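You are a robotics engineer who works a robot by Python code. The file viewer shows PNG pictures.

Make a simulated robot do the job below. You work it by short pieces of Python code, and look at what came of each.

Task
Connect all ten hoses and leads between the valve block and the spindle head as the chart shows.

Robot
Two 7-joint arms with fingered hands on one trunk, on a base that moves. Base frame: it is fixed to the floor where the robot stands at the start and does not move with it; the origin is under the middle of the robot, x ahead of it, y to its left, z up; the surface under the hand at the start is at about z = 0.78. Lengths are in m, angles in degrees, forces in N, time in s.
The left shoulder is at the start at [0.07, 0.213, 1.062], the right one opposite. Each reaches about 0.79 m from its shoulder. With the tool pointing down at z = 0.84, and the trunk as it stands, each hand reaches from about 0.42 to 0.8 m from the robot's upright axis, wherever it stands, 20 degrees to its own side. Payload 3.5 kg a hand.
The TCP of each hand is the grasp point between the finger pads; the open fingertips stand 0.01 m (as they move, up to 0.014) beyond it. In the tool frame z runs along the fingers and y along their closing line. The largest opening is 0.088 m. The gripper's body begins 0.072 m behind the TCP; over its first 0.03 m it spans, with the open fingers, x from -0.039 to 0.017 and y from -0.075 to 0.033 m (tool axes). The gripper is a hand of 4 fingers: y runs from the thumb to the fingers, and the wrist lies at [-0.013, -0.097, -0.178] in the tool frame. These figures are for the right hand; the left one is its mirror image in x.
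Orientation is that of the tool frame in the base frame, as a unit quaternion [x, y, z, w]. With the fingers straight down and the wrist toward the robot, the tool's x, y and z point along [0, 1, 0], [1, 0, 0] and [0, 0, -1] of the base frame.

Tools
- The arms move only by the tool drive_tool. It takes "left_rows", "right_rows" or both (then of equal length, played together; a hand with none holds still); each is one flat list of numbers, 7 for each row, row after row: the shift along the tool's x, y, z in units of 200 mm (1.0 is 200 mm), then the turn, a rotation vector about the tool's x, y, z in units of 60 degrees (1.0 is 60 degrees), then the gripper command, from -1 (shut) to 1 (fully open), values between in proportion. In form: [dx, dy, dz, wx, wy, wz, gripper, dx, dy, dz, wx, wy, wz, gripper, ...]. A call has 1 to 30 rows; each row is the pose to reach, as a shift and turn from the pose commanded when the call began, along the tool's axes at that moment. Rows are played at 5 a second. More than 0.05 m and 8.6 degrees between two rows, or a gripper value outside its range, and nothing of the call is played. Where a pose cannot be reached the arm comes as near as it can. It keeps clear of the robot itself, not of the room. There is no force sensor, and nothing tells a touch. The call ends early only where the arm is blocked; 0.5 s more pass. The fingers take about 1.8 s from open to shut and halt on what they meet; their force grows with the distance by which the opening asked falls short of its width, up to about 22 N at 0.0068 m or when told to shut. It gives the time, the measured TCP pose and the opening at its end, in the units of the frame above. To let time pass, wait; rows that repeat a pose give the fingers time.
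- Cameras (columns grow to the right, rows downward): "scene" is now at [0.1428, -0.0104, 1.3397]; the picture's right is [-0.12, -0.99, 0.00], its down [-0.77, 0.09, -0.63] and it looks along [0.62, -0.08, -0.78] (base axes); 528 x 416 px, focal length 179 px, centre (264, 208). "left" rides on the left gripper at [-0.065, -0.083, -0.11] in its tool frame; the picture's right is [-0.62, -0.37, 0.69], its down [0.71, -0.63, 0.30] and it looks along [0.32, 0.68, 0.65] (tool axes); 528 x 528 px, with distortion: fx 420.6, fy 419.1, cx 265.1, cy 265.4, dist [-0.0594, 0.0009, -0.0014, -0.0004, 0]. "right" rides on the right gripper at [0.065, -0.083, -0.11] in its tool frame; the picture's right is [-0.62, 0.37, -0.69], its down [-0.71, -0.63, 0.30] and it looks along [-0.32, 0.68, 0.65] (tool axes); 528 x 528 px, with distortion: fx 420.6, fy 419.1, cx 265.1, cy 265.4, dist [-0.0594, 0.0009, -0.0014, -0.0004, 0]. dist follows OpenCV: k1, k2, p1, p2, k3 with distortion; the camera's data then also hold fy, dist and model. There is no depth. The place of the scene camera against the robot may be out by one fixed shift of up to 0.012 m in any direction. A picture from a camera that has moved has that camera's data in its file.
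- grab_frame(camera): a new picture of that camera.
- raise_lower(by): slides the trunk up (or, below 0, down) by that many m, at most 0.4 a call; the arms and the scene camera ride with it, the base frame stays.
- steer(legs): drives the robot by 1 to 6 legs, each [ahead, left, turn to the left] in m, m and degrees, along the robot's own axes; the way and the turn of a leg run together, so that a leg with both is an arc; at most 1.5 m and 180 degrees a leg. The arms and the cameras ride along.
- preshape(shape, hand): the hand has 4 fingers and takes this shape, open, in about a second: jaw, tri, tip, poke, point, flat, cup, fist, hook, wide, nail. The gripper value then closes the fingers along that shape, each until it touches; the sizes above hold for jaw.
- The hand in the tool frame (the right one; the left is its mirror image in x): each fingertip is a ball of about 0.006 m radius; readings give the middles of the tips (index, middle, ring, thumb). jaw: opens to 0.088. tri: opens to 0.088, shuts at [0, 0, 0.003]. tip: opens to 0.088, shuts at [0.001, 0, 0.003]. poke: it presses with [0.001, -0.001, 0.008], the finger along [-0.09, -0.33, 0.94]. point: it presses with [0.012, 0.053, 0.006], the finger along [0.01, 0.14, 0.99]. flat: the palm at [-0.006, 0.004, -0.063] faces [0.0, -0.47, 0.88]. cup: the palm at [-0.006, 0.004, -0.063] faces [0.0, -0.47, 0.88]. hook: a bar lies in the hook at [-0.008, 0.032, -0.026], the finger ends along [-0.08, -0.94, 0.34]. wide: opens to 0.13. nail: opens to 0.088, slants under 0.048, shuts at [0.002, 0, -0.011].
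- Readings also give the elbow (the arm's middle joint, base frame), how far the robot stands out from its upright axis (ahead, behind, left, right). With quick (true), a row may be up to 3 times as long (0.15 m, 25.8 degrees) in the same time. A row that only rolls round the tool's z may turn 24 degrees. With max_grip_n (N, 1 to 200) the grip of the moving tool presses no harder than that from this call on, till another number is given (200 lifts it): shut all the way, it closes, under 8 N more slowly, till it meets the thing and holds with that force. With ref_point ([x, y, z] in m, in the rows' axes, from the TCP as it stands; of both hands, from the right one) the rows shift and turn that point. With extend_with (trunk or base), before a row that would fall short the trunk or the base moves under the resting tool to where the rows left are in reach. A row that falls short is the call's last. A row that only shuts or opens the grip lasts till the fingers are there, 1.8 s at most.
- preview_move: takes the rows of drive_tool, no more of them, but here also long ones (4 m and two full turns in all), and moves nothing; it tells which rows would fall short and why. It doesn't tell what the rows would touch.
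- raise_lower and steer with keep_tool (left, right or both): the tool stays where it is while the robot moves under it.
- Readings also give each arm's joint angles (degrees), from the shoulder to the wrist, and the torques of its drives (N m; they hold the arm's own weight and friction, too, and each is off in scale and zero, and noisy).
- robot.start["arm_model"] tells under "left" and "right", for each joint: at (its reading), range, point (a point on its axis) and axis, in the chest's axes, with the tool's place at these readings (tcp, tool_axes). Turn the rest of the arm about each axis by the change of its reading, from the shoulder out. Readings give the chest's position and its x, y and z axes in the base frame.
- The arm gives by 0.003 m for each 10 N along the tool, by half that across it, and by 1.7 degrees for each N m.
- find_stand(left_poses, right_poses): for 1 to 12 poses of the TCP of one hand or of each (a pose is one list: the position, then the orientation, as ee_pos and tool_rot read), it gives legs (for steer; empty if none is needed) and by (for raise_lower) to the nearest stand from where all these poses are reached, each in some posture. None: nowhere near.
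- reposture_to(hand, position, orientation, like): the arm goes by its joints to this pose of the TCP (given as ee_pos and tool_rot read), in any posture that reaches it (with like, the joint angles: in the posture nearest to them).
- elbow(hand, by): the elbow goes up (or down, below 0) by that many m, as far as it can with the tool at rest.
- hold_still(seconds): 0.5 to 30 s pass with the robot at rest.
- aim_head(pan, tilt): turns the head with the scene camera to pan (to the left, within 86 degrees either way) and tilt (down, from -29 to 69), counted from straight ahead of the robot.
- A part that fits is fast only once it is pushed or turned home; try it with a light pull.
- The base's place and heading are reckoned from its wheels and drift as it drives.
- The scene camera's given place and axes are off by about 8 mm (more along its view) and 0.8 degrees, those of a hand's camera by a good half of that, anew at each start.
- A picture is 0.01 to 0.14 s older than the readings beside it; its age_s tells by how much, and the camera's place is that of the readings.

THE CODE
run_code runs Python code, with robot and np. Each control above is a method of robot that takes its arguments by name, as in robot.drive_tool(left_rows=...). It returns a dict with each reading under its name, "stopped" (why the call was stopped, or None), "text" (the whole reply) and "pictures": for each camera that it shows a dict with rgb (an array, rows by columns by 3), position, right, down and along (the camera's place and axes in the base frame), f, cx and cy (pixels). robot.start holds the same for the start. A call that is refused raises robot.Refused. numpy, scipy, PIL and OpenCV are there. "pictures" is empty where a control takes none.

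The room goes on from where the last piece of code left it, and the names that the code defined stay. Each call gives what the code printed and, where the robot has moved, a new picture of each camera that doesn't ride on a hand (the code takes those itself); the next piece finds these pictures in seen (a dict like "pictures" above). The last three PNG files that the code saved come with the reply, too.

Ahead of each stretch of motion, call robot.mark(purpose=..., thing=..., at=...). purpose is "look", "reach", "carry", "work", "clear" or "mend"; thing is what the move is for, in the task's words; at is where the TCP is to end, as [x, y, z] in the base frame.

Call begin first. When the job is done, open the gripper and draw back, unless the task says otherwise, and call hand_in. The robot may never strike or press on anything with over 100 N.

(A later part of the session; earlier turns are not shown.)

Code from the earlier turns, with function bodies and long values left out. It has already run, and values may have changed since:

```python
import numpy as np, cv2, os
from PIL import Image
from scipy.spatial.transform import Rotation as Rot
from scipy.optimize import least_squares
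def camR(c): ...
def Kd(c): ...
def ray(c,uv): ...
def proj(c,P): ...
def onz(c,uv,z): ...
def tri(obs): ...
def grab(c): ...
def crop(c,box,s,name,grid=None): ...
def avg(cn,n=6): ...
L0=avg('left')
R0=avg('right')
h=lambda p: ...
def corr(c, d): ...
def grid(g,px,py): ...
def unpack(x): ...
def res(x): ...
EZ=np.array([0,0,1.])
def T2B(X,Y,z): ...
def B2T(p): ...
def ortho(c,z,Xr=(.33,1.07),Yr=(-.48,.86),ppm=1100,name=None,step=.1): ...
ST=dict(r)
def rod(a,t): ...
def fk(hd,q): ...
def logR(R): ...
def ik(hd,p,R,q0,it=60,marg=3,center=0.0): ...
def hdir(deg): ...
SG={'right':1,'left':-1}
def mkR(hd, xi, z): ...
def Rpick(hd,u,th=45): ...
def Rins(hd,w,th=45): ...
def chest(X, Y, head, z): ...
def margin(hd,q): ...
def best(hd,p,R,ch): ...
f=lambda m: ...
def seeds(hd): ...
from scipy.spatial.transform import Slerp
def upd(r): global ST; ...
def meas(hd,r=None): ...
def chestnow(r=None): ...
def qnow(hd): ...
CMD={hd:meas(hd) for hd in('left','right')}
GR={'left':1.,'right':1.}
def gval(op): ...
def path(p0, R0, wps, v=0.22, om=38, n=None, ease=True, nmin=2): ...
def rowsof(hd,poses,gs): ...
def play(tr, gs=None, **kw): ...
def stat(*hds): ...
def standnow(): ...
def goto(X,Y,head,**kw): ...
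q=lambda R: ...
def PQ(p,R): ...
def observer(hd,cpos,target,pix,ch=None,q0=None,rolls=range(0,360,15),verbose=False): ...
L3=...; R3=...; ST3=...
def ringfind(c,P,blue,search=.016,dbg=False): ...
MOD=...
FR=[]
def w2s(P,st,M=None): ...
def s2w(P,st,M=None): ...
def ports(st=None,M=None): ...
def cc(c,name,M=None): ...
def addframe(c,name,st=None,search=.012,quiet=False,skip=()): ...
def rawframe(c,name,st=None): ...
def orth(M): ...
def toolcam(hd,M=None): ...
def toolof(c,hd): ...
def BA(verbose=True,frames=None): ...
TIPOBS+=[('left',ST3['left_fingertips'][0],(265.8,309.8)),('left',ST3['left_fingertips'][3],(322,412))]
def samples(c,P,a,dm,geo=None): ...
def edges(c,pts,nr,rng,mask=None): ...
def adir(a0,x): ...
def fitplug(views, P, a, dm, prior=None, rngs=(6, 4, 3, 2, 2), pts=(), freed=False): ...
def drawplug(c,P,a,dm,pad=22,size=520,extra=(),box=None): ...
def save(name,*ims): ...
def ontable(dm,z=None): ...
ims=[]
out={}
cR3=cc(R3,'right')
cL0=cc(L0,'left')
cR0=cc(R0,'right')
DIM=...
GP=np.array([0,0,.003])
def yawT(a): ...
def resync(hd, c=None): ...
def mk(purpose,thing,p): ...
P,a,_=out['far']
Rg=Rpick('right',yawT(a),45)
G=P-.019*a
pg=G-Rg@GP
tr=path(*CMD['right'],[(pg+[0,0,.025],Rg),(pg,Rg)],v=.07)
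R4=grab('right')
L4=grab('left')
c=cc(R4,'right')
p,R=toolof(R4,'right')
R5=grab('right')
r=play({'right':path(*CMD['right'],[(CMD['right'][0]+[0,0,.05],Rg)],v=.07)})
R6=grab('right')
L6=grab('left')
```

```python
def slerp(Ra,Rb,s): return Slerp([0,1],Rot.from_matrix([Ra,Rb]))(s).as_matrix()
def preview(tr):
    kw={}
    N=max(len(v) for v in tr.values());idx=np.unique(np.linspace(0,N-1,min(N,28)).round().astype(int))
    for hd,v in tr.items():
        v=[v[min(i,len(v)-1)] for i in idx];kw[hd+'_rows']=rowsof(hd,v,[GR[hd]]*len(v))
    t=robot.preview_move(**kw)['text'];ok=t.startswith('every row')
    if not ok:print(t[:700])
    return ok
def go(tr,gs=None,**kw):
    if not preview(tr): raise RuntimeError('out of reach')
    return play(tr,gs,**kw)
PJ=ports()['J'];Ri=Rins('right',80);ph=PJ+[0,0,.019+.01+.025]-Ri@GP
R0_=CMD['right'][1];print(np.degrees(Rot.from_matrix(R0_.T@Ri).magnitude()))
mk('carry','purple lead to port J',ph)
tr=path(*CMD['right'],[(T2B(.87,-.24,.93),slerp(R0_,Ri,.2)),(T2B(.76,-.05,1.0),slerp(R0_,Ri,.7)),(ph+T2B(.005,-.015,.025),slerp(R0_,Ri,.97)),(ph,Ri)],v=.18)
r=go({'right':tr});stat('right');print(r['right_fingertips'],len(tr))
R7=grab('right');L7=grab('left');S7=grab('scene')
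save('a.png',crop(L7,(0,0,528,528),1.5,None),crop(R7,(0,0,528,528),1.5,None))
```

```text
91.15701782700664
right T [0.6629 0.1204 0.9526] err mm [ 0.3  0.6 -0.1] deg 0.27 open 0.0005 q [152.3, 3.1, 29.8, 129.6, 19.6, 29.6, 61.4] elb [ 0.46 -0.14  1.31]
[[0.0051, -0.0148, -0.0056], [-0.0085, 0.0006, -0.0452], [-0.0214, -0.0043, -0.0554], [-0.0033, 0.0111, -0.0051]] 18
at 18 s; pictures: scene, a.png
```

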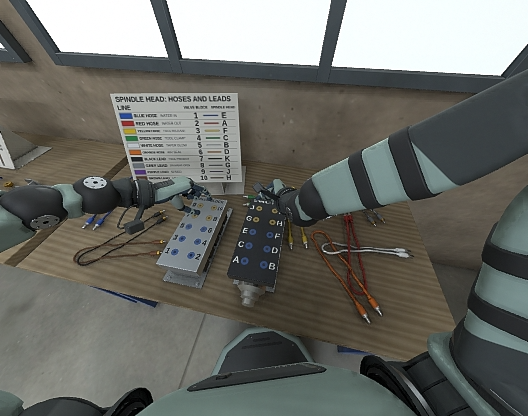

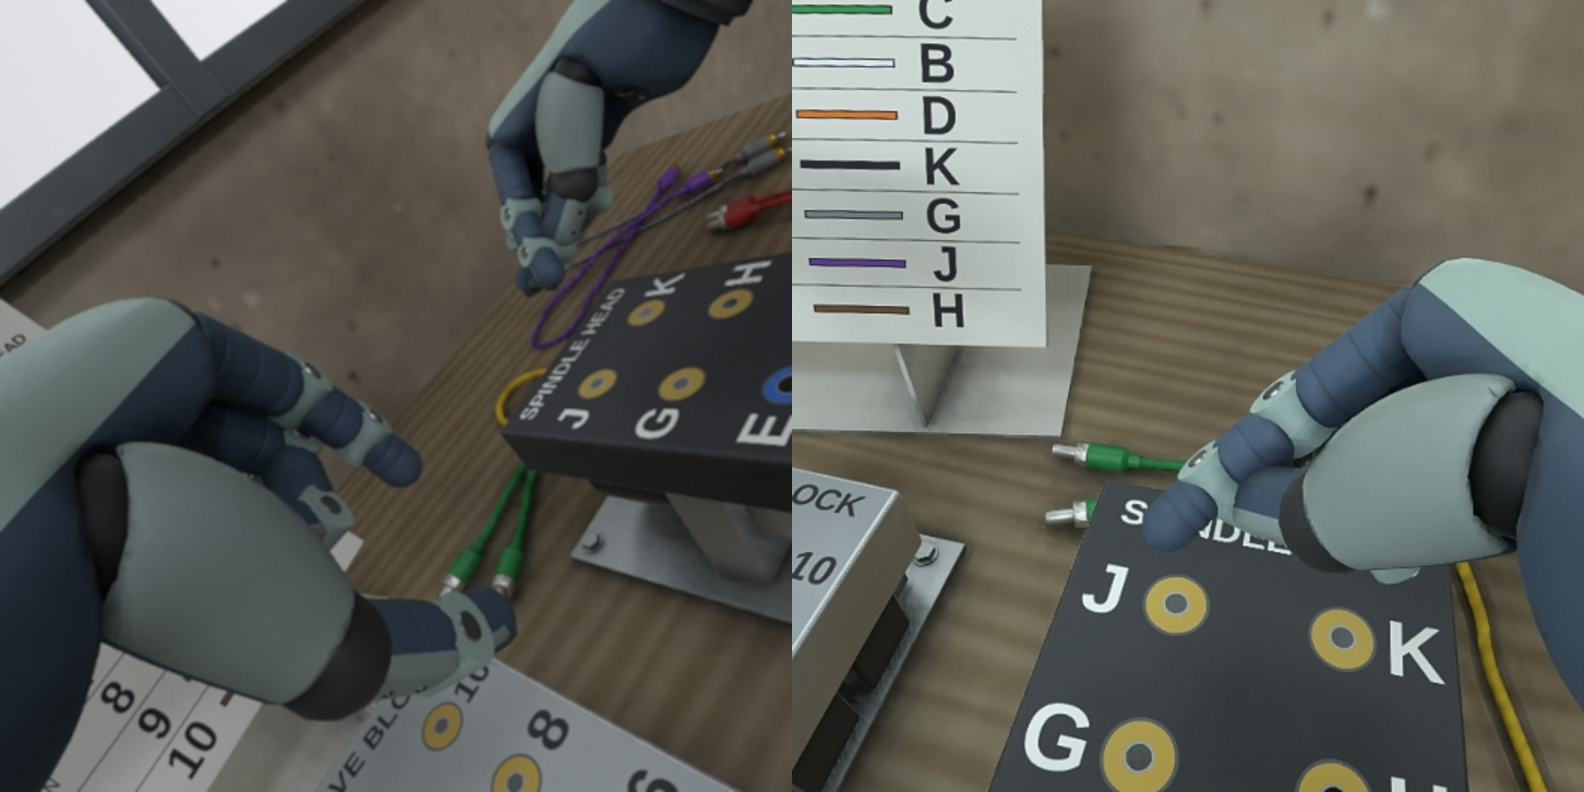

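```python
addframe(R7,'right');addframe(L7,'left');BA()
def onplane(c,uv,p0,n):
    o,v=ray(c,uv);return o+v*((p0-o)@n)/(v@n)
tc=toolcam('right')
for nm,u in [('idx tip',(281.5,286)),('dip',(305,268)),('pip',(345,240)),('th tip',(232.5,384.5)),('th ip',(252,392)),('th mp',(330,395))]:
    print(nm,onplane(tc,u,np.array([.001,0,0]),np.array([1.,0,0])))
def tailfit(c,hd,kind,P=None,a=None,w=1.):
    tc=toolcam(hd);tc['rgb']=c['rgb'];tc.pop('_f',None);return tc
dm=DIM['lead'];a0=np.array([-.707,0,.707]);ims=[]
for c in(R5,R6):
    tc=tailfit(c,'right','lead')
    pr=lambda P,a:np.array([(P-.019*a)[1]+.001,a[1]*.02])/.001
    P_,a_=fitplug([(tc,lambda uv:(uv[:,1]>335)|((uv[:,0]>262)&(uv[:,1]<308)),['pin','tip','nut','ring'])],GP+.019*a0+[.002,0,.002],a0,dm,lambda P,a:np.r_[pr(P,a),((P-GP)@a0-.019)/.001])
    print('grasp pt',P_-.019*a_,a_);ims.append(drawplug(tc,P_,a_,dm,25,500))
save('a.png',*ims,crop(L7,(400,90,500,170),6,None,10))
crop(S7,(290,170,400,240),8,'b.png',10)
```

```text
right 1 G(-0.6,-1.9 r9.1) J(-0.5,-1.8 r9.1) K(-0.4,-2.0 r9.1)
left 1 8(1.2,1.3 r9.2) 10(1.6,1.2 r9.2) G(1.3,0.3 r9.2) H(1.1,0.2 r9.3) J(1.6,0.3 r9.3) K(1.4,0.2 r9.4)
cost 17.7 285 L [-1.2 -2.1  5.6  2.7 -4.9  2.3] R [-4.6  4.   0.7 -8.2 -1.4 -0.8] sdR [0.7 0.6 1.  2.8 3.3 2.6]
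z 0.8596 0.8959 0.7813 sd [1.4 1.1 2.1] pitch 0.04411 0.05013 so [-0.7  0.6  0.1  0.1  0.1  1. ]
idx tip [0.001  0.0226 0.0023]
dip [ 0.001   0.0293 -0.0072]
pip [ 0.001   0.0383 -0.0237]
th tip [ 0.001  -0.0249  0.0012]
th ip [ 0.001  -0.0291 -0.0105]
th mp [ 0.001  -0.0336 -0.0408]
grasp pt [ 0.0022 -0.0015  0.0045] [-0.7175  0.006   0.6966]
grasp pt [ 0.0032 -0.0017  0.0053] [-0.6992  0.0104  0.7148]
at 18 s; pictures: a.png, b.png
```

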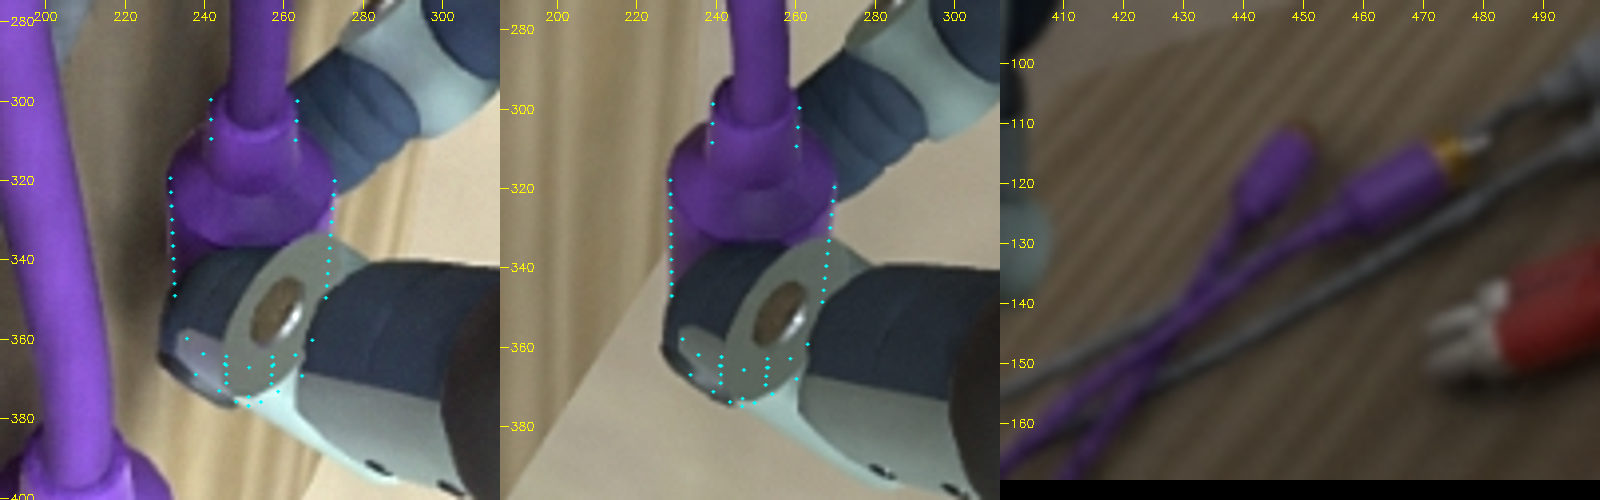

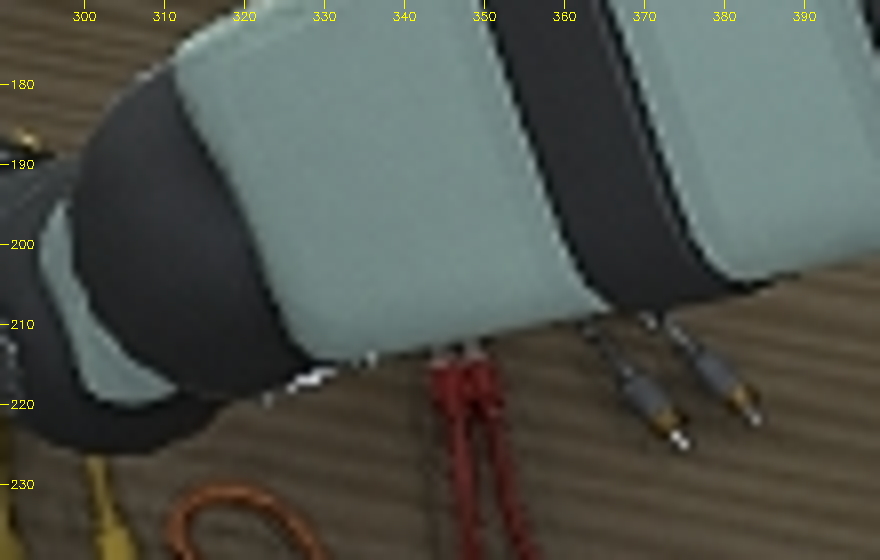

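```python
print(B2T(toolof(R5,'right')[0]-toolof(R4,'right')[0])*1e3)
cL=cc(L7,'left');zp=MOD['zt']+.0072
for u0,u1 in[((458,123),(475,115)),((442,121),(448.5,113))]:
    A=onz(cL,u0,zp);B=onz(cL,u1,zp);print(B2T(A),B2T(B),yawT(B-A),np.linalg.norm(B-A))
A=onz(cL,(458,123),zp);B=onz(cL,(475,115),zp)
for u in(-100,-110,-120,-130):
    m,qq=best('right',(A+B)/2,Rpick('right',u),chestnow());print(u,m,None if m is None else np.degrees(qq).round())
```

```text
[-0.6284 -0.3996  0.9234]
[ 0.8554 -0.2756  0.7885] [ 0.8315 -0.2862  0.7885] -156.06769980997967 0.02614649781035696
[ 0.8958 -0.2989  0.7885] [ 0.8946 -0.3216  0.7885] -93.03150655431115 0.022670671188555532
-100 31.27168666887897 [109.  10.   4.  74.  53.   2. -15.]
-110 27.48965446955419 [104.   4.  -2.  63.  54. -13. -10.]
-120 22.992030395389353 [ 97.  -0. -13.  50.  53. -32.  -5.]
-130 20.804197699126384 [ 88.  -2. -31.  37.  44. -55.   6.]
at 18 s; pictures: none, as the robot has not moved
```

```python
def overplug(hd,P,a,hgt,th=45,s=-.018):
    R=Rpick(hd,yawT(a),th);G=P+s*a;G[2]=MOD['zt']+.0065+hgt;return G-R@GP,R
P,a=out['near'][:2];p1,Rg=overplug('right',P,a,.04)
mk('mend','purple lead',p1)
R0_=CMD['right'][1]
tr=path(*CMD['right'],[(T2B(.73,0.0,.99),slerp(R0_,Rg,.25)),(T2B(.86,-.24,.92),slerp(R0_,Rg,.85)),(p1,Rg)],v=.22)
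r=go({'right':tr},{'right':list(np.linspace(-.6,gval(.028),5))},max_grip_n=6);stat('right');print(r['right_fingertips'])
R8=grab('right');c=cc(R8,'right');dm=DIM['lead']
P,a=fitplug([(c,None,['pin','tip'])],P,a,dm,ontable(dm),rngs=(10,6,4,3,2));print(B2T(P),yawT(a))
save('a.png',crop(R8,(0,0,528,528),1,None),drawplug(c,P,a,dm,25,528))
```

```text
right T [ 0.8881 -0.3034  0.8307] err mm [-2.3  0.2  0.7] deg 0.25 open 0.0283 q [116.3, 6.0, -16.7, 79.7, 25.3, 4.7, -19.0] elb [ 0.58 -0.14  1.16]
[[-0.0004, 0.0198, 0.0026], [-0.0073, -0.0031, -0.0403], [-0.0211, -0.0058, -0.0456], [0.0002, -0.0207, 0.002]]
[ 0.8909 -0.3199  0.7889] -87.0355358978743
at 22 s; pictures: scene, a.png
```

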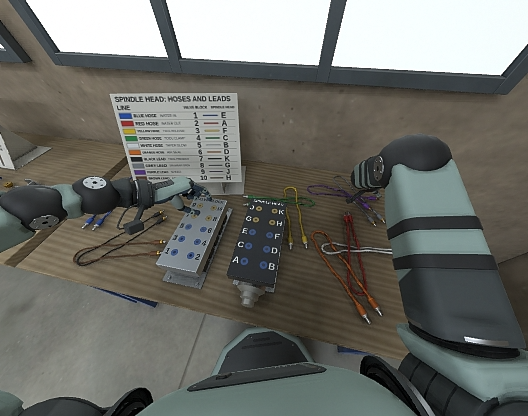

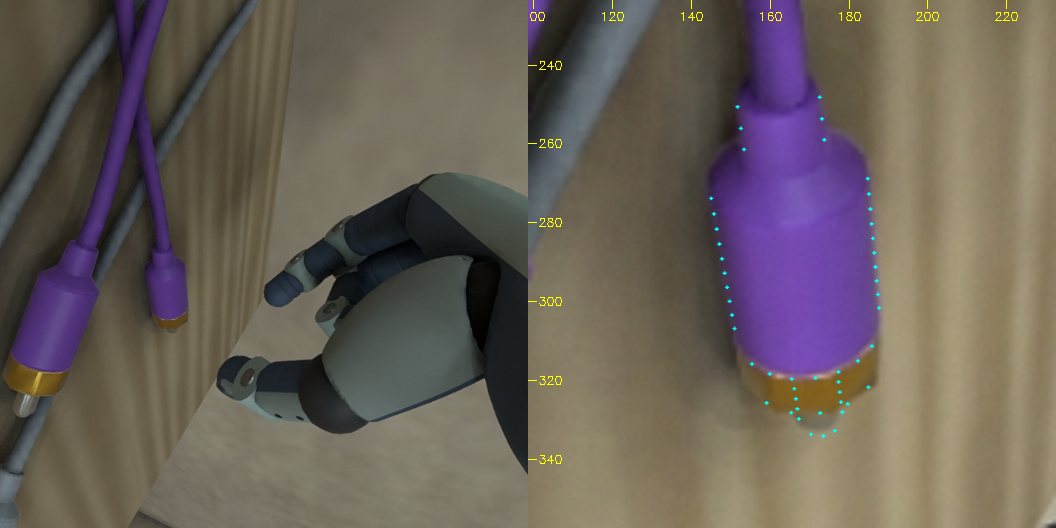

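```python
def rel(hd,c,p,R):
    # command that brings the tool, as the camera's place shows it, to p,R
    p0,R0=toolof(c,hd);return CMD[hd][0]+(p-p0),R@R0.T@CMD[hd][1]
GP=np.array([0,-.0005,.0010])
Rg=Rpick('right',yawT(a),45);G=P-.018*a;pg=G-Rg@GP
mk('reach','purple lead',pg)
p1,R1_=rel('right',R8,pg,Rg)
r=play({'right':path(*CMD['right'],[(p1+[0,0,.012],R1_),(p1,R1_)],v=.06)});R9=grab('right')
print('down err',B2T(toolof(R9,'right')[0]-pg)*1e3,r['right_fingertips'])
r=play({'right':[CMD['right']]},{'right':[-1]},max_grip_n=6);R10=grab('right')
print('shut err',B2T(toolof(R10,'right')[0]-pg)*1e3,r['right_fingertips'],r['right_opening'],r['time_s'])
mk('carry','purple lead',pg+[0,0,.04])
r=play({'right':path(*CMD['right'],[(CMD['right'][0]+[0,0,.04],R1_)],v=.06)});R11=grab('right')
print('lift',r['right_fingertips'],r['right_opening'],r['time_s'])
def inhand(c,hd,dm,P0=None,a0=None,show=True):
    sg=SG[hd];tc=toolcam(hd);tc['rgb']=c['rgb'];tc.pop('_f',None)
    a0=np.array([-.707*sg,0,.707]) if a0 is None else a0;P0=GP+.018*a0 if P0 is None else P0
    ti=proj(tc,np.array(ST[hd+'_fingertips'][0]));tt=proj(tc,np.array(ST[hd+'_fingertips'][3]))
    mask=lambda uv:(uv[:,1]>tt[1]-24)|(np.hypot(*(uv-ti).T)<12)
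    P_,a_=fitplug([(tc,mask,['pin','tip','nut','ring'])],P0,a0,dm,lambda P,a:np.r_[((P-.018*a)[1]+.001)/.001,a[1]/.05,((P-P0)@a0)/.001],rngs=(8,5,3,2))
    g=P_-.018*a_;e=np.array([a_[2]*sg,0,-a_[0]*sg]);F=np.array(ST[hd+'_fingertips'])
    print('axis at grip',(g*1e3).round(1),'theta',round(np.degrees(np.arctan2(-a_[0]*sg,a_[2])),1),'e plug/index/thumb',(np.array([g@e,F[0]@e,F[3]@e])*1e3).round(1))
    return P_,a_,drawplug(tc,P_,a_,dm,25,450)
_,_,i1=inhand(R10,'right',dm);Ph,ah,i2=inhand(R11,'right',dm)
save('a.png',crop(R9,(200,270,320,390),3.75,None,20),i1,i2)
```

```text
down err [ 2.3943 -0.5079 -2.0266] [[-0.0004, 0.0198, 0.0026], [-0.0073, -0.0031, -0.0403], [-0.0211, -0.0058, -0.0456], [0.0002, -0.0207, 0.002]]
shut err [ 2.6406  0.1054 -1.6913] [[0.0003, 0.0117, 0.0039], [-0.0073, -0.0031, -0.0403], [-0.0211, -0.0058, -0.0456], [0.0, -0.0137, 0.0011]] 0.0122 24.5
lift [[0.0013, 0.0095, 0.0034], [-0.0071, -0.0024, -0.0457], [-0.0213, -0.0052, -0.0511], [0.0, -0.0137, 0.0011]] 0.0116 26.2
axis at grip [ 0.3 -1.1  1.1] theta 41.9 e plug/index/thumb [0.9 3.2 0.7]
axis at grip [ 0.5 -1.6  0.7] theta 50.4 e plug/index/thumb [0.9 3.4 0.8]
at 26 s; pictures: scene, a.png
```

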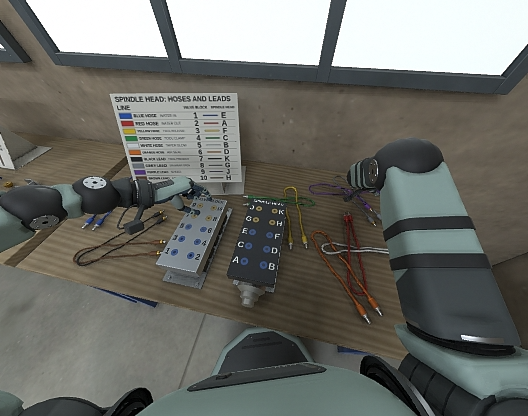

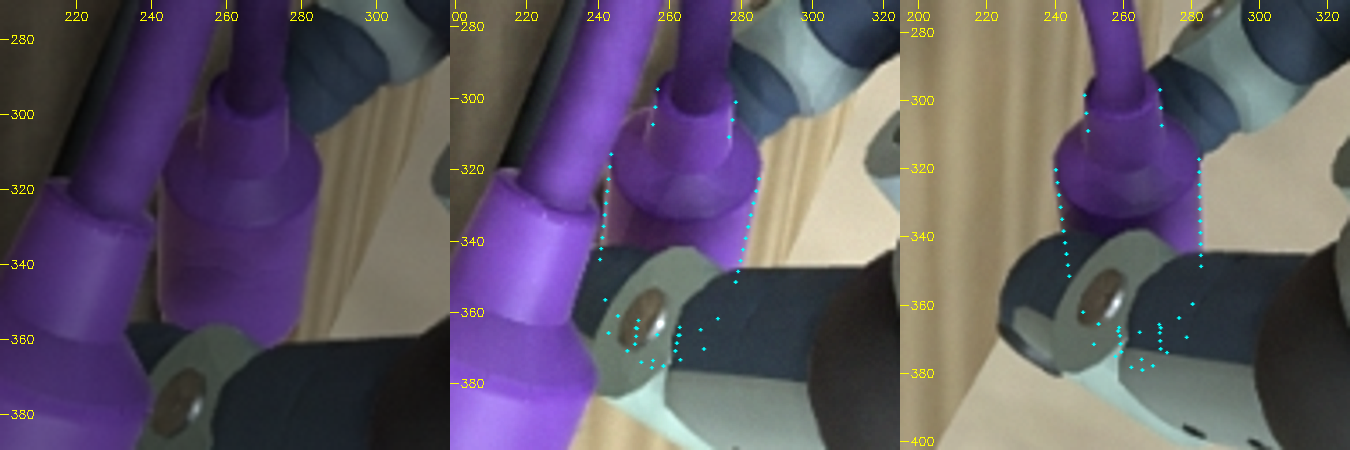

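```python
PJ=ports()['J'];Ri=Rins('right',80,48);ph=PJ+[0,0,.018+.01+.025]-Ri@GP
R0_=CMD['right'][1]
mk('carry','purple lead to port J',ph)
tr=path(*CMD['right'],[(T2B(.86,-.27,.90),slerp(R0_,Ri,.15)),(T2B(.82,-.2,.94),slerp(R0_,Ri,.4))],v=.15)
r=go({'right':tr});R12=grab('right');print(r['right_fingertips'],r['right_opening'],r['time_s'])
Ph,ah,i2=inhand(R12,'right',dm,Ph,ah);L12=grab('left')
save('a.png',i2,crop(L12,(300,0,528,228),2,None))
```

```text
[[0.001, 0.0077, 0.0024], [-0.0071, -0.0024, -0.0457], [-0.0213, -0.0052, -0.0511], [0.0007, -0.0113, 0.0012]] 0.0111 28.3
axis at grip [ 2.9 -1.   7. ] theta 22.5 e plug/index/thumb [5.4 1.8 1.1]
at 28 s; pictures: scene, a.png
```

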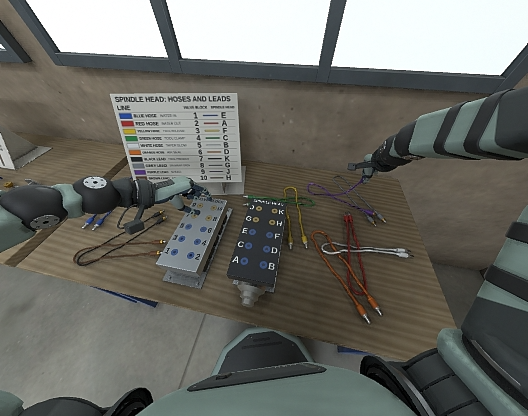

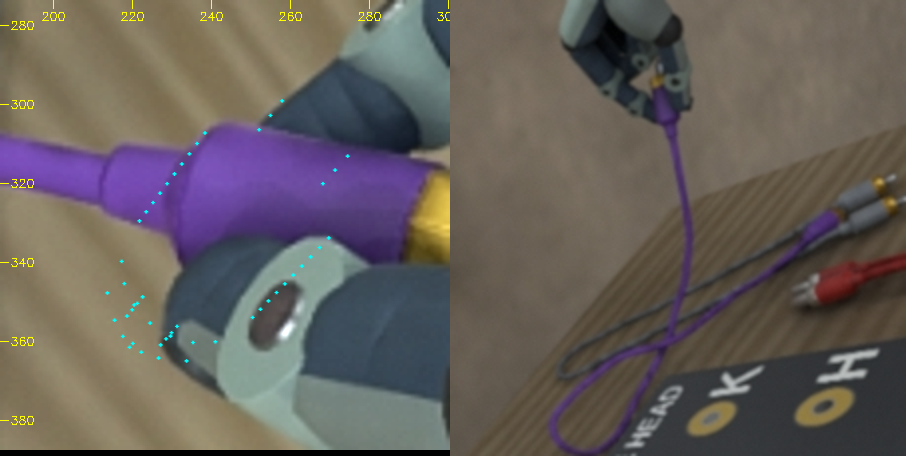

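```python
def Rpick(hd,u,th=55,roll=0):
    uu=hdir(u);t=np.radians(th);R=mkR(hd,-uu*np.sin(t)-EZ*np.cos(t),uu*np.cos(t)-EZ*np.sin(t))
    return rod(uu,np.radians(roll)*SG[hd])@R   # roll > 0 raises the finger side
print(Rpick('right',0,55,10)[:,1],Rpick('left',0,55,10)[:,1])
def seeds(hd): return [np.radians(s) for s in ([90,30,0,90,0,0,0],[140,60,60,80,0,-30,0],[40,20,-30,80,0,0,0],[90,0,-30,40,45,-60,0])]
us=list(range(-190,-100,10));print(us)
for st in [standnow(),(.17,-.1,0,1.1),(.17,-.1,0,1.2),(.17,0,0,1.15),(.17,-.05,-15,1.1)]:
  for (X,Y) in [(.845,-.28),(.785,-.3),(.63,0),(.46,-.21)]:
    print(np.round(st,2),X,Y,' '.join(f(best('right',T2B(X,Y,.79),Rpick('right',u,58,8),chest(*st))[0]) for u in us))
S12=grab('scene');ortho(cc(S12,'scene'),.786,(.5,1.07),(-.46,.25),1400,'a.png')
```

```text
[0.2945 0.9397 0.1736] [-0.2945 -0.9397  0.1736]
[-190, -180, -170, -160, -150, -140, -130, -120, -110]
[ 0.17 -0.   17.5   1.06] 0.845 -0.28   -   -   -   -  22  21  25  30  32
[ 0.17 -0.   17.5   1.06] 0.785 -0.3   -  23  23  21  22  24  27  31  34
[ 0.17 -0.   17.5   1.06] 0.63 0   3   -   -   -   -   -   -   -   -
[ 0.17 -0.   17.5   1.06] 0.46 -0.21  15  13   9   6   2   -   -   -   -
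[ 0.17 -0.1   0.    1.1 ] 0.845 -0.28   -   -   -   -   -   -   -   -   -
[ 0.17 -0.1   0.    1.1 ] 0.785 -0.3   -   -   -   -   -   3   -   3  11
[ 0.17 -0.1   0.    1.1 ] 0.63 0   -   -   -   -   -   -   -   -   -
[ 0.17 -0.1   0.    1.1 ] 0.46 -0.21   3   -   -   -   -   -   -   -   -
[ 0.17 -0.1   0.    1.2 ] 0.845 -0.28   -   -   -   -   -   -   -   -   -
[ 0.17 -0.1   0.    1.2 ] 0.785 -0.3   -   -   -   -   -   -   -   3  12
[ 0.17 -0.1   0.    1.2 ] 0.63 0   -   -   -   -   -   -   -   -   -
[ 0.17 -0.1   0.    1.2 ] 0.46 -0.21   -   -   -   -   -   -   -   -   -
[0.17 0.   0.   1.15] 0.845 -0.28   -   -   -   -   -   -   -   9   9
[0.17 0.   0.   1.15] 0.785 -0.3   -   -   -   -   -   7   7  17  23
[0.17 0.   0.   1.15] 0.63 0   -   -   -   -   -   -   -   -   -
[0.17 0.   0.   1.15] 0.46 -0.21  13  10   7   5   3   3   -   -   -
[  0.17  -0.05 -15.     1.1 ] 0.845 -0.28   -   -   -   -   -   -   -   -   -
[  0.17  -0.05 -15.     1.1 ] 0.785 -0.3   -   -   -   -   -   -   -  12  15
[  0.17  -0.05 -15.     1.1 ] 0.63 0   -   -   -   -   -   -   -   -   -
[  0.17  -0.05 -15.     1.1 ] 0.46 -0.21   -   -   -   -   -   -   -   -   -
at 28 s; pictures: a.png
```

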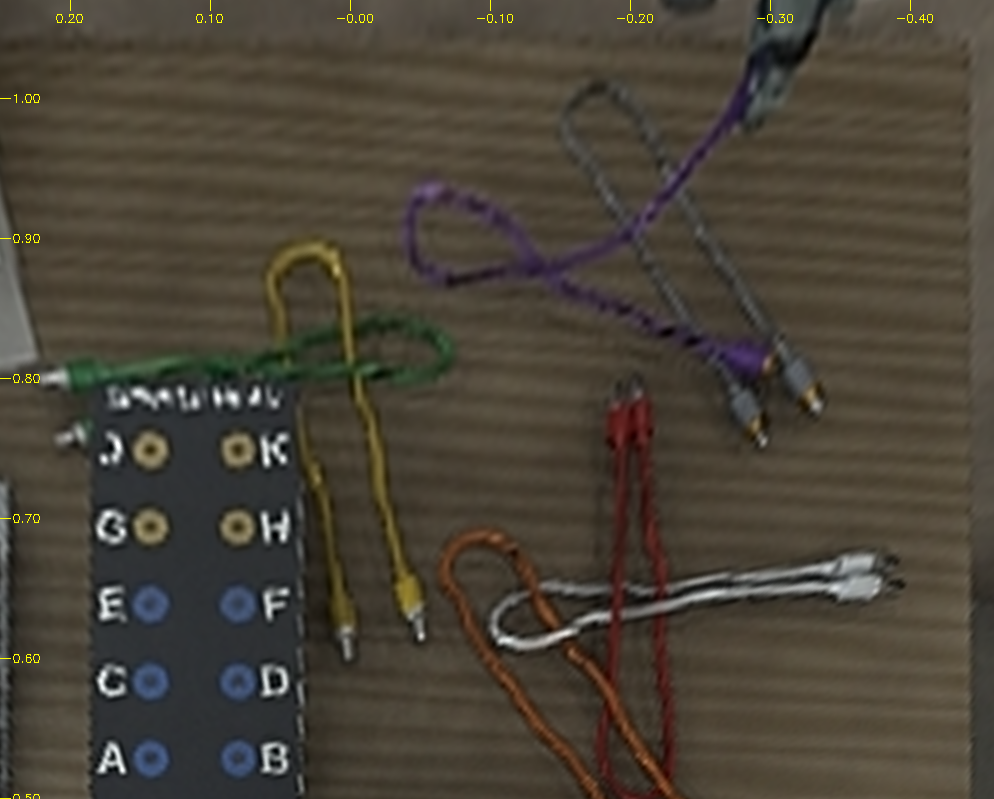

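```python
Rg=Rpick('right',-88,50);pg=T2B(.885,-.325,MOD['zt']+.009)-Rg@GP
mk('mend','purple lead',pg)
R0_=CMD['right'][1]
r=go({'right':path(*CMD['right'],[(T2B(.87,-.295,.86),slerp(R0_,Rg,.8)),(pg+T2B(0,.004,.015),Rg),(pg,Rg)],v=.12)})
R13=grab('right')
Rg2=Rpick('right',-88,55,9)
r=play({'right':[CMD['right']]+path(*CMD['right'],[(pg+[0,0,.045],Rg2)],v=.08)},{'right':[gval(.028)]})
r=upd(robot.preshape(shape='tri',hand='right'));GR['right']=1.;print(r['right_fingertips'],r['right_opening'])
R14=grab('right')
save('a.png',crop(R13,(130,200,400,470),2,None),crop(R14,(0,0,528,528),1.3,None,50))
```

```text
[[0.0063, 0.0468, 0.003], [-0.008, 0.0437, 0.0028], [-0.0212, -0.0064, -0.0462], [-0.0002, -0.0506, 0.0014]] 0.084
at 35 s; pictures: scene, a.png
```

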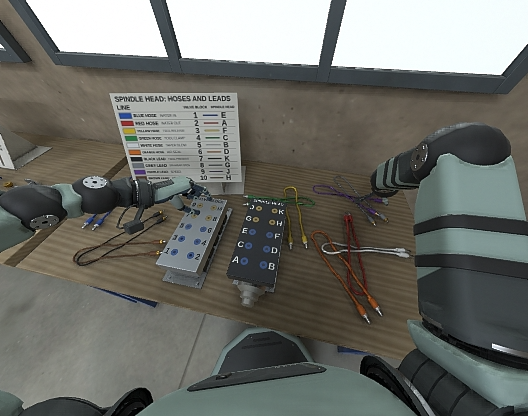

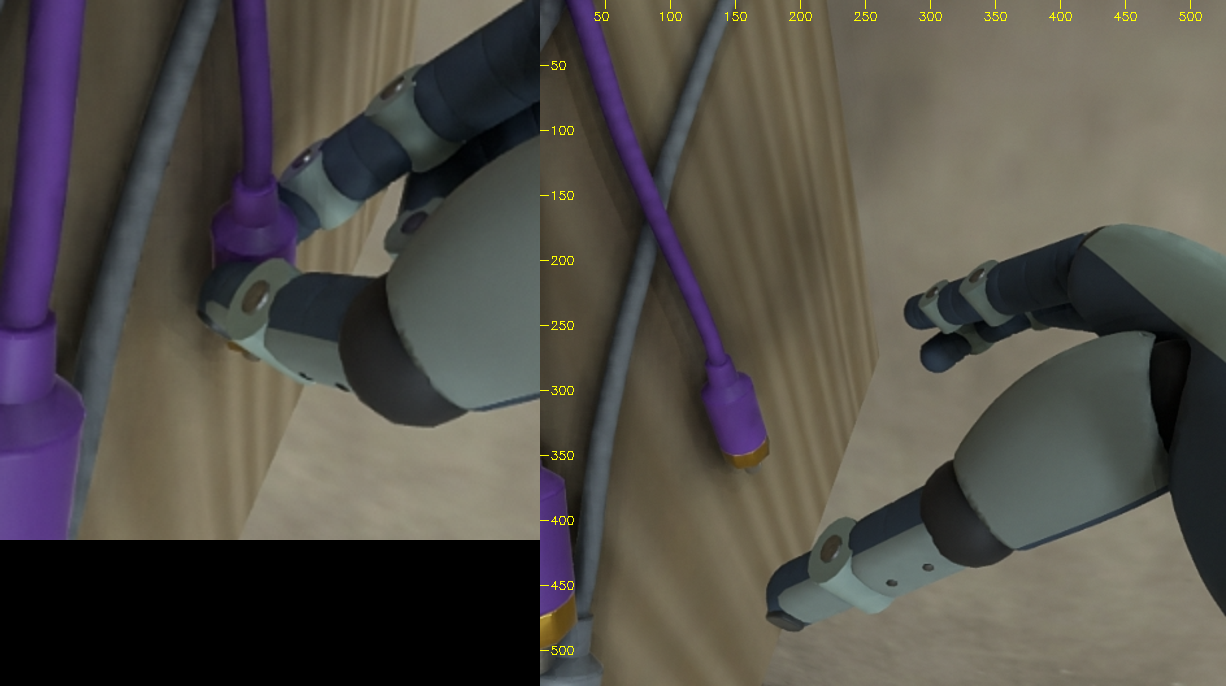

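```python
def locate(c,name,kind,u0,u1,z=None,skip=('pin','tip'),mask=None):
    # u0: rear of the body, u1: front of the body, on the axis
    c=cc(c,name);dm=DIM[kind];z=z or MOD['zt']
    A=onz(c,u0,z+dm[4]);B=onz(c,u1,z+dm[4]);a=(B-A)/np.linalg.norm(B-A)
    P,a=fitplug([(c,mask,list(skip))],(A+B)/2+a*(dm[2]+dm[3]/2),a,dm,ontable(dm,z),rngs=(6,4,3,2))
    print('plug',B2T(P),'u',round(yawT(a),1));return P,a,drawplug(c,P,a,dm,20,400)
def graspose(hd,P,a,th=55,roll=9,s=-.018,dz=0.):
    R=Rpick(hd,yawT(a),th,roll);d=R.T@-EZ;sg=SG[hd]
    low=max(np.array([.0063*sg,.011,.003])@d,np.array([0,-.018,.002])@d)
    G=P+s*a;ah=R.T@hdir(yawT(a));mid=np.array([0,0,.0025])
    p=G-R@mid;p[2]=G[2]-.0072+low+.0060+dz;return p,R
P,a,im=locate(R14,'right','lead',(146,302),(160,341))
pg,Rg=graspose('right',P,a);print((Rg.T@(P-.018*a-pg))*1e3,B2T(pg-toolof(R14,'right')[0]),B2T(pg-CMD['right'][0]),B2T(pg-meas('right')[0]))
mk('reach','purple lead',pg)
p1,R1_=rel('right',R14,pg,Rg)
tr=path(*CMD['right'],[(p1+[0,0,.022],R1_),(p1,R1_)],n=9)
r=play({'right':tr},{'right':[gval(.024)]});R15=grab('right');print(r['right_fingertips'],r['right_opening'])
tc=toolcam('right');tc['rgb']=R15['rgb'];tc.pop('_f',None)
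save('a.png',im,drawplug(tc,Rg.T@(P-pg),Rg.T@a,dm,35,520))
```

```text
plug [ 0.8827 -0.342   0.7887] u -93.4
[ 0.6862 -0.1895  3.48  ] [ 0.0001  0.0019 -0.0431] [-0.0019  0.0017 -0.0439] [ 0.0013  0.0024 -0.0426]
[[0.0072, 0.0179, 0.0027], [-0.0067, 0.0185, 0.0032], [-0.0212, -0.0064, -0.0462], [0.0004, -0.0175, 0.0025]] 0.0249
at 37 s; pictures: scene, a.png
```

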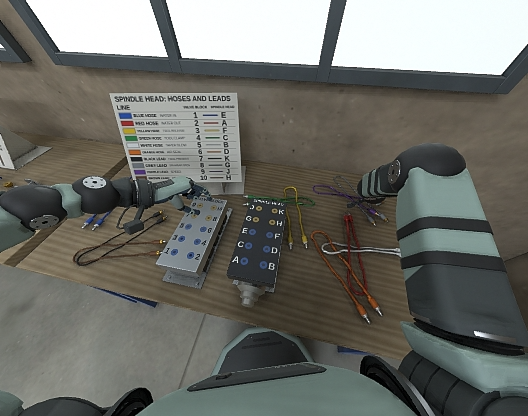

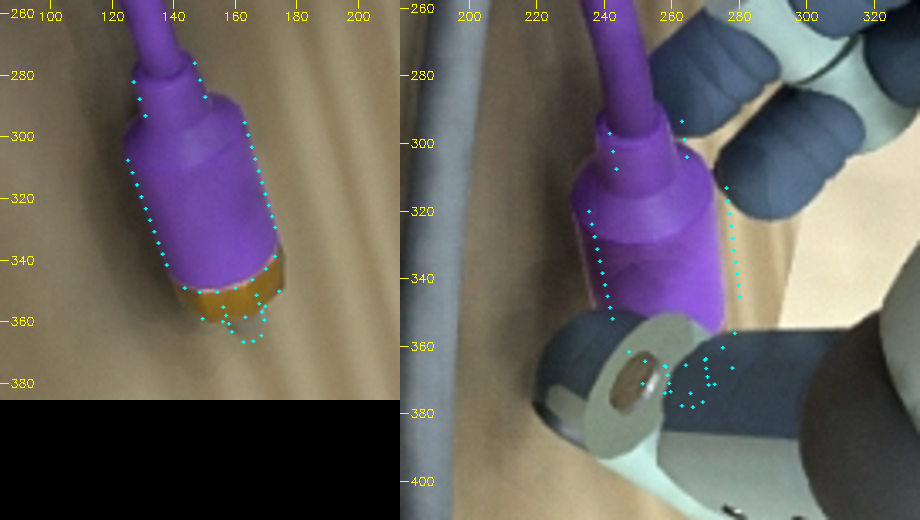

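```python
p1,R1_=CMD['right'];p1=p1-[0,0,.0013]
r=play({'right':[(p1,R1_)]*2},{'right':[GR['right'],-1]},max_grip_n=12);R16=grab('right');print(r['right_fingertips'],r['right_opening'],r['time_s'])
mk('carry','purple lead',p1+[0,0,.06])
r=play({'right':[(p1,R1_)]*2+path(p1,R1_,[(p1+[0,0,.06],R1_)],v=.06)});R17=grab('right');print(r['right_fingertips'],r['right_opening'],r['time_s'])
a0=Rg.T@a;P0=Rg.T@(P-pg)
_,_,i1=inhand(R16,'right',dm,P0,a0);Ph,ah,i2=inhand(R17,'right',dm,P0,a0)
save('a.png',i1,i2)
```

```text
[[0.0064, 0.0107, 0.0031], [-0.0078, 0.0088, 0.0032], [-0.0212, -0.0056, -0.0508], [-0.0003, -0.0118, 0.0018]] 0.0112 38.6
[[0.0064, 0.0107, 0.0031], [-0.0071, 0.009, 0.0018], [-0.0205, -0.0035, -0.0547], [-0.0003, -0.0118, 0.0018]] 0.0113 41.0
axis at grip [ 1.1 -1.2  3.9] theta 52.7 e plug/index/thumb [3.7 6.3 1.3]
axis at grip [ 1.5 -1.7  3.7] theta 53.8 e plug/index/thumb [3.9 6.3 1.3]
at 41 s; pictures: scene, a.png
```

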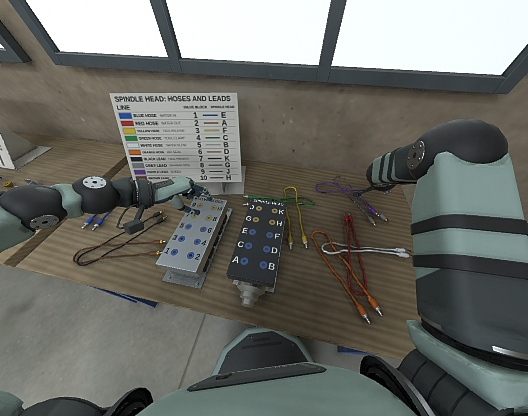

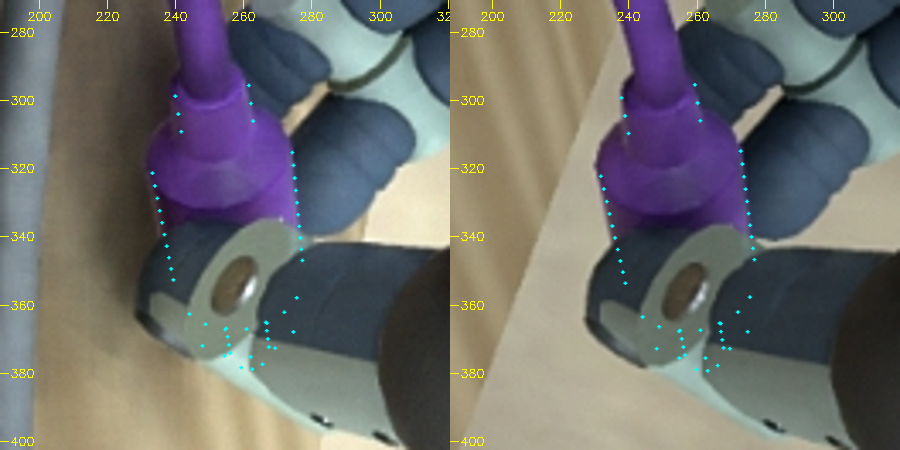

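```python
def Rfor(hd,w,ah):
    # tool orientation with the held plug's axis ah straight down and the fingers heading w
    zh=np.array([0,0,1.])-ah*ah[2];zh/=np.linalg.norm(zh)
    A=np.array([ah,zh,np.cross(ah,zh)]).T;W=hdir(w);B=np.array([-EZ,W,np.cross(-EZ,W)]).T
    return B@A.T
PJ=ports()['J'];Ri=Rfor('right',80,ah);ph=PJ+[0,0,.01+.025]-Ri@Ph
R0_=CMD['right'][1]
mk('carry','purple lead to port J',ph)
tr=path(*CMD['right'],[(T2B(.85,-.27,.91),slerp(R0_,Ri,.15)),(T2B(.77,-.10,.975),slerp(R0_,Ri,.6))],v=.17)
r=go({'right':tr});R18=grab('right');print(r['right_fingertips'],r['right_opening'],r['time_s'])
Ph2,ah2,i2=inhand(R18,'right',dm,Ph,ah);L18=grab('left')
save('a.png',i2,crop(L18,(260,0,528,268),2,None))
```

```text
[[0.0064, 0.0107, 0.0031], [-0.0071, 0.0085, 0.0028], [-0.0205, -0.0035, -0.0547], [-0.0003, -0.0118, 0.0018]] 0.0112 43.7
axis at grip [ 2.  -1.7  3.3] theta 55.2 e plug/index/thumb [3.9 6.2 1.3]
at 44 s; pictures: scene, a.png
```

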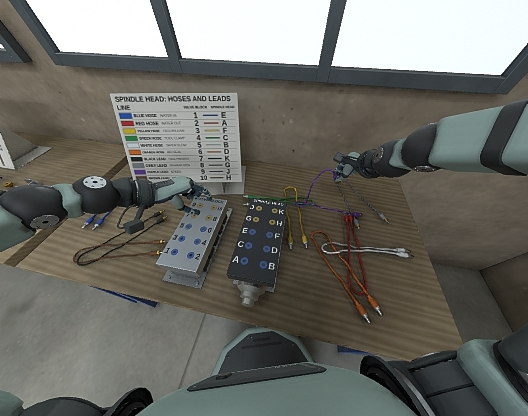

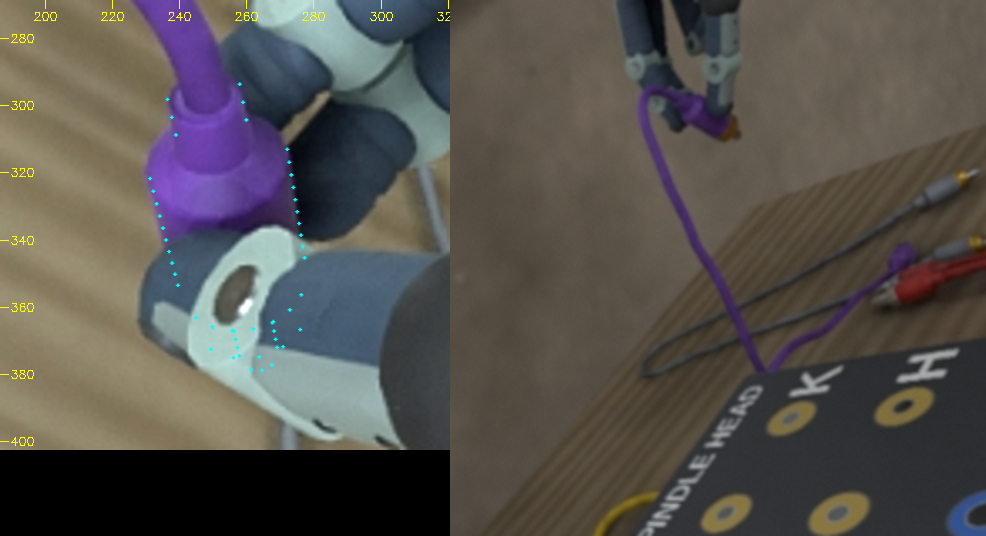

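```python
Ph,ah=Ph2,ah2;Ri=Rfor('right',80,ah);ph=PJ+[0,0,.01+.022]-Ri@Ph
R0_=CMD['right'][1]
mk('carry','purple lead to port J',ph)
r=go({'right':path(*CMD['right'],[(ph+T2B(.02,-.05,.03),slerp(R0_,Ri,.8)),(ph,Ri)],v=.15)});stat('right')
R19=grab('right');L19=grab('left');S19=grab('scene');print(r['right_fingertips'],r['right_opening'],r['time_s'])
Ph2,ah2,i2=inhand(R19,'right',dm,Ph,ah)
p,R=toolof(R19,'right');cL=cc(L19,'left')
save('a.png',crop(L19,(0,0,528,528),1,None),crop(R19,(0,0,528,528),1,None))
save('b.png',i2,drawplug(cL,p+R@Ph2,R@ah2,dm,20,700,extra=[PJ]))
```

```text
right T [0.6656 0.1188 0.9459] err mm [ 1.   1.7 -0.4] deg 0.32 open 0.0111 q [146.4, 8.2, 27.6, 132.4, 13.4, 44.0, 58.0] elb [ 0.49 -0.15  1.29]
[[0.0064, 0.0107, 0.0031], [-0.0071, 0.0085, 0.0028], [-0.0205, -0.0035, -0.0547], [-0.0002, -0.0126, 0.0015]] 0.0111 47.4
axis at grip [ 2.6 -1.9  3. ] theta 52.3 e plug/index/thumb [4.  6.4 1.1]
at 47 s; pictures: scene, a.png, b.png
```

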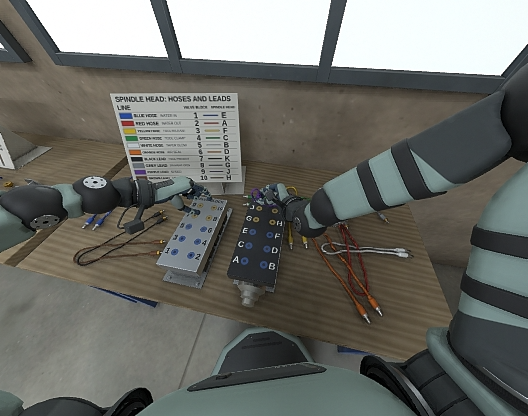

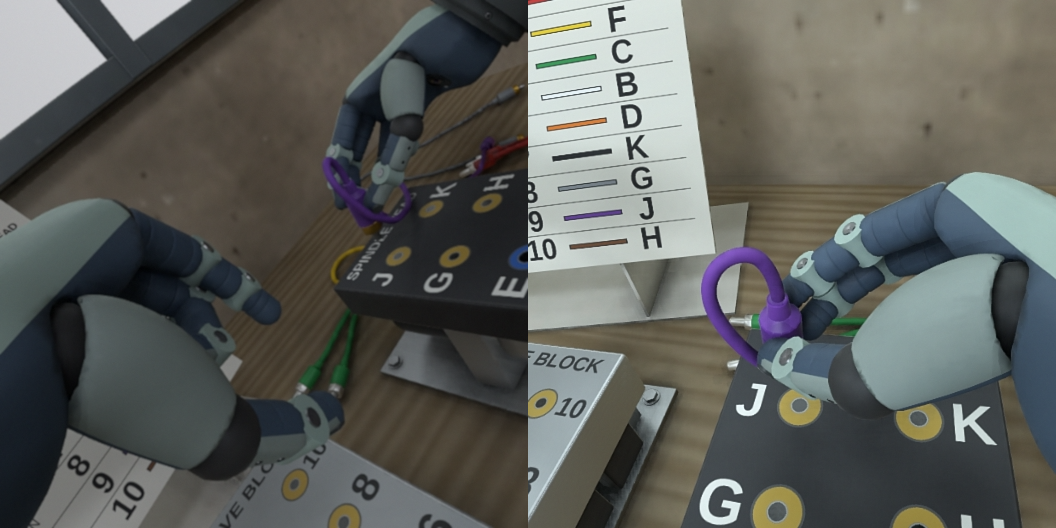

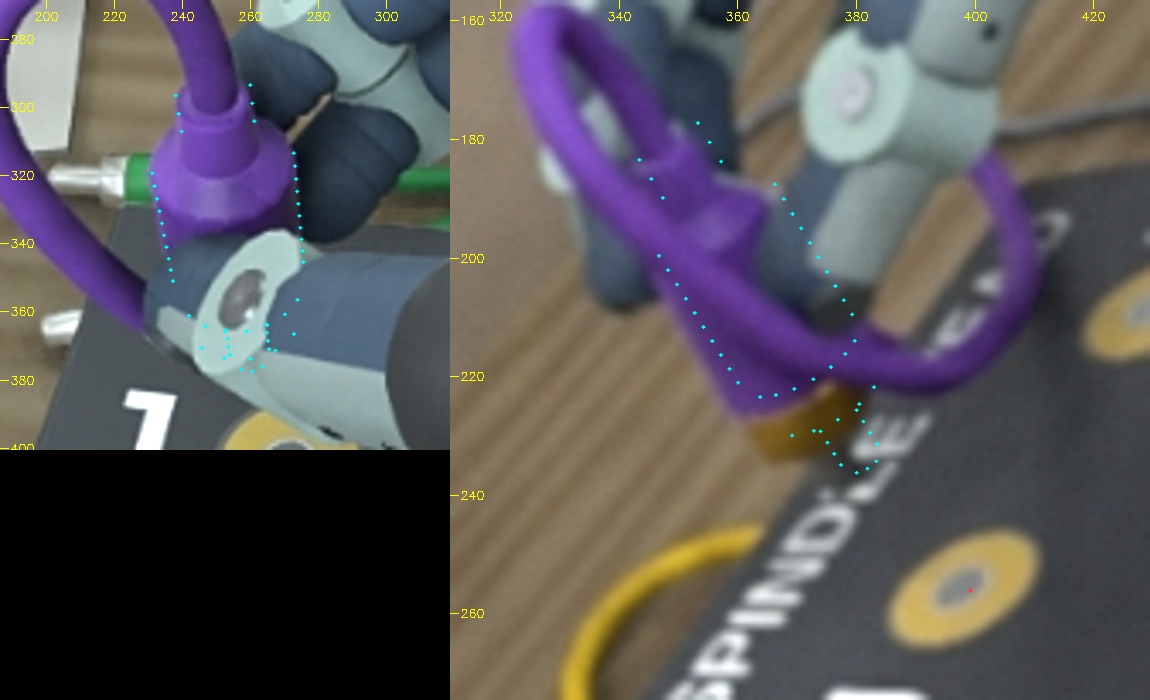

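```python
def refine(c,name,store=True,skip=(),quiet=True):
    ob=addframe(c,name,quiet=True,skip=skip,search=.007)
    if not store:FR.pop()
    c2=cc(c,name);P=ports();ks=list(ob)
    if not ks: print(name,'no rings');return c2
    PP=np.array([P[k] for k in ks]);uv=np.array([ob[k] for k in ks])
    s=least_squares(lambda x:np.r_[(proj(corr(c2,x),PP).reshape(-1,2)-uv).ravel()/.25,x[:3]/.0012,x[3:]/.003],np.zeros(6),loss='soft_l1',x_scale=.001)
    print(name,ks,'shift',(s.x*1e3).round(1),'res',np.abs(s.fun[:-6]).max().round(1)/4)
    return corr(c2,s.x)
def toolfrom(c2,hd):
    tc=toolcam(hd);R=orth(camR(c2))@camR(tc).T;return c2['position']-R@tc['position'],R
def ownmask(hd):
    tc=toolcam(hd);F=np.array(ST[hd+'_fingertips']);ti=proj(tc,F[0]);tt=proj(tc,F[3])
    return lambda uv:(uv[:,1]>tt[1]-22)
def fingermask(c,hd,p,R,Pp):
    # outline samples hidden by the thumb, index or middle finger in camera c
    F=np.array(ST[hd+'_fingertips']);B=[]
    for t,d in((F[3],[0,-.34,-.94]),(F[0],[0,.57,-.82]),(F[1],[0,.57,-.82])):
        for k,r_ in((0,.0063),(.006,.0063),(.012,.008),(.02,.007),(.03,.008)):B.append((p+R@(t+np.array(d)*k),r_))
    dp=np.linalg.norm(Pp-c['position']);L=[]
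    for b,r_ in B:
        d=np.linalg.norm(b-c['position'])
        if d<dp+.001:L.append((proj(c,b),r_*c['f']/((b-c['position'])@c['along'])+1))
    return lambda uv:np.any([np.hypot(*(uv-u).T)<r_ for u,r_ in L]+[np.zeros(len(uv),bool)],0)
OTH={'left':'right','right':'left'}
def measure(hd,port,kind,Ph,ah,own=None,obs=None,pts=(),omask=None,rngs=(5,4,3,2,2),oskip=('pin','tip'),store=True,name='a.png',size=480):
    global LAST
    dm=DIM[kind];own=own or grab(hd);obs=obs or grab(OTH[hd])
    co=refine(own,hd,store);cb=refine(obs,OTH[hd],store);p,R=toolfrom(co,hd)
    P0=p+R@Ph;a0=R@ah;fm=fingermask(cb,hd,p,R,P0-.018*a0)
    m2=fm if omask is None else (lambda uv:fm(uv)|omask(uv))
    pr=lambda P,a:np.r_[(P-P0)/.003,(a-a0)/.08]
    P,a=fitplug([(co,ownmask(hd),['pin','tip','nut','ring']),(cb,m2,list(oskip))],P0,a0,dm,pr,rngs=rngs,pts=[(cb,s,np.array(uv),sg) for s,uv,sg in pts])
    Q=ports()[port];tip=P+a*dm[0]
    print('tip-port T mm',(B2T(tip-Q)*1e3).round(1),'tilt T deg',np.degrees(B2T(a)[:2]).round(1),'in hand',(R.T@(P-p)*1e3).round(1),(R.T@a).round(3))
    LAST=dict(own=own,obs=obs,co=co,cb=cb,p=p,R=R,P=P,a=a,Q=Q,hd=hd,dm=dm)
    ex=[Q,Q+[0,0,.003],Q+[0,0,.006]]
    save(name,drawplug(co,P,a,dm,14,size,extra=ex),drawplug(cb,P,a,dm,12,size+100,extra=ex))
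    return R.T@(P-p),R.T@a
Ph,ah=measure('right','J','lead',Ph2,ah2,R19,L19,omask=lambda uv:(uv[:,1]>195)&(uv[:,1]<206)|((uv[:,0]>370)&(uv[:,1]<222)))
```

```text
right ['10', 'G', 'J', 'K'] shift [ 0.4 -0.1 -0.2  1.6 -0.2  1.1] res 0.075
left ['8', '10', 'G', 'H', 'J', 'K'] shift [ 0.6  0.  -0.1 -0.6  0.7  0.2] res 0.1
tip-port T mm [ 2.2  2.2 25.2] tilt T deg [0.9 1.8] in hand [-9.7 -0.  13.2] [-0.801  0.014  0.599]
at 47 s; pictures: a.png
```

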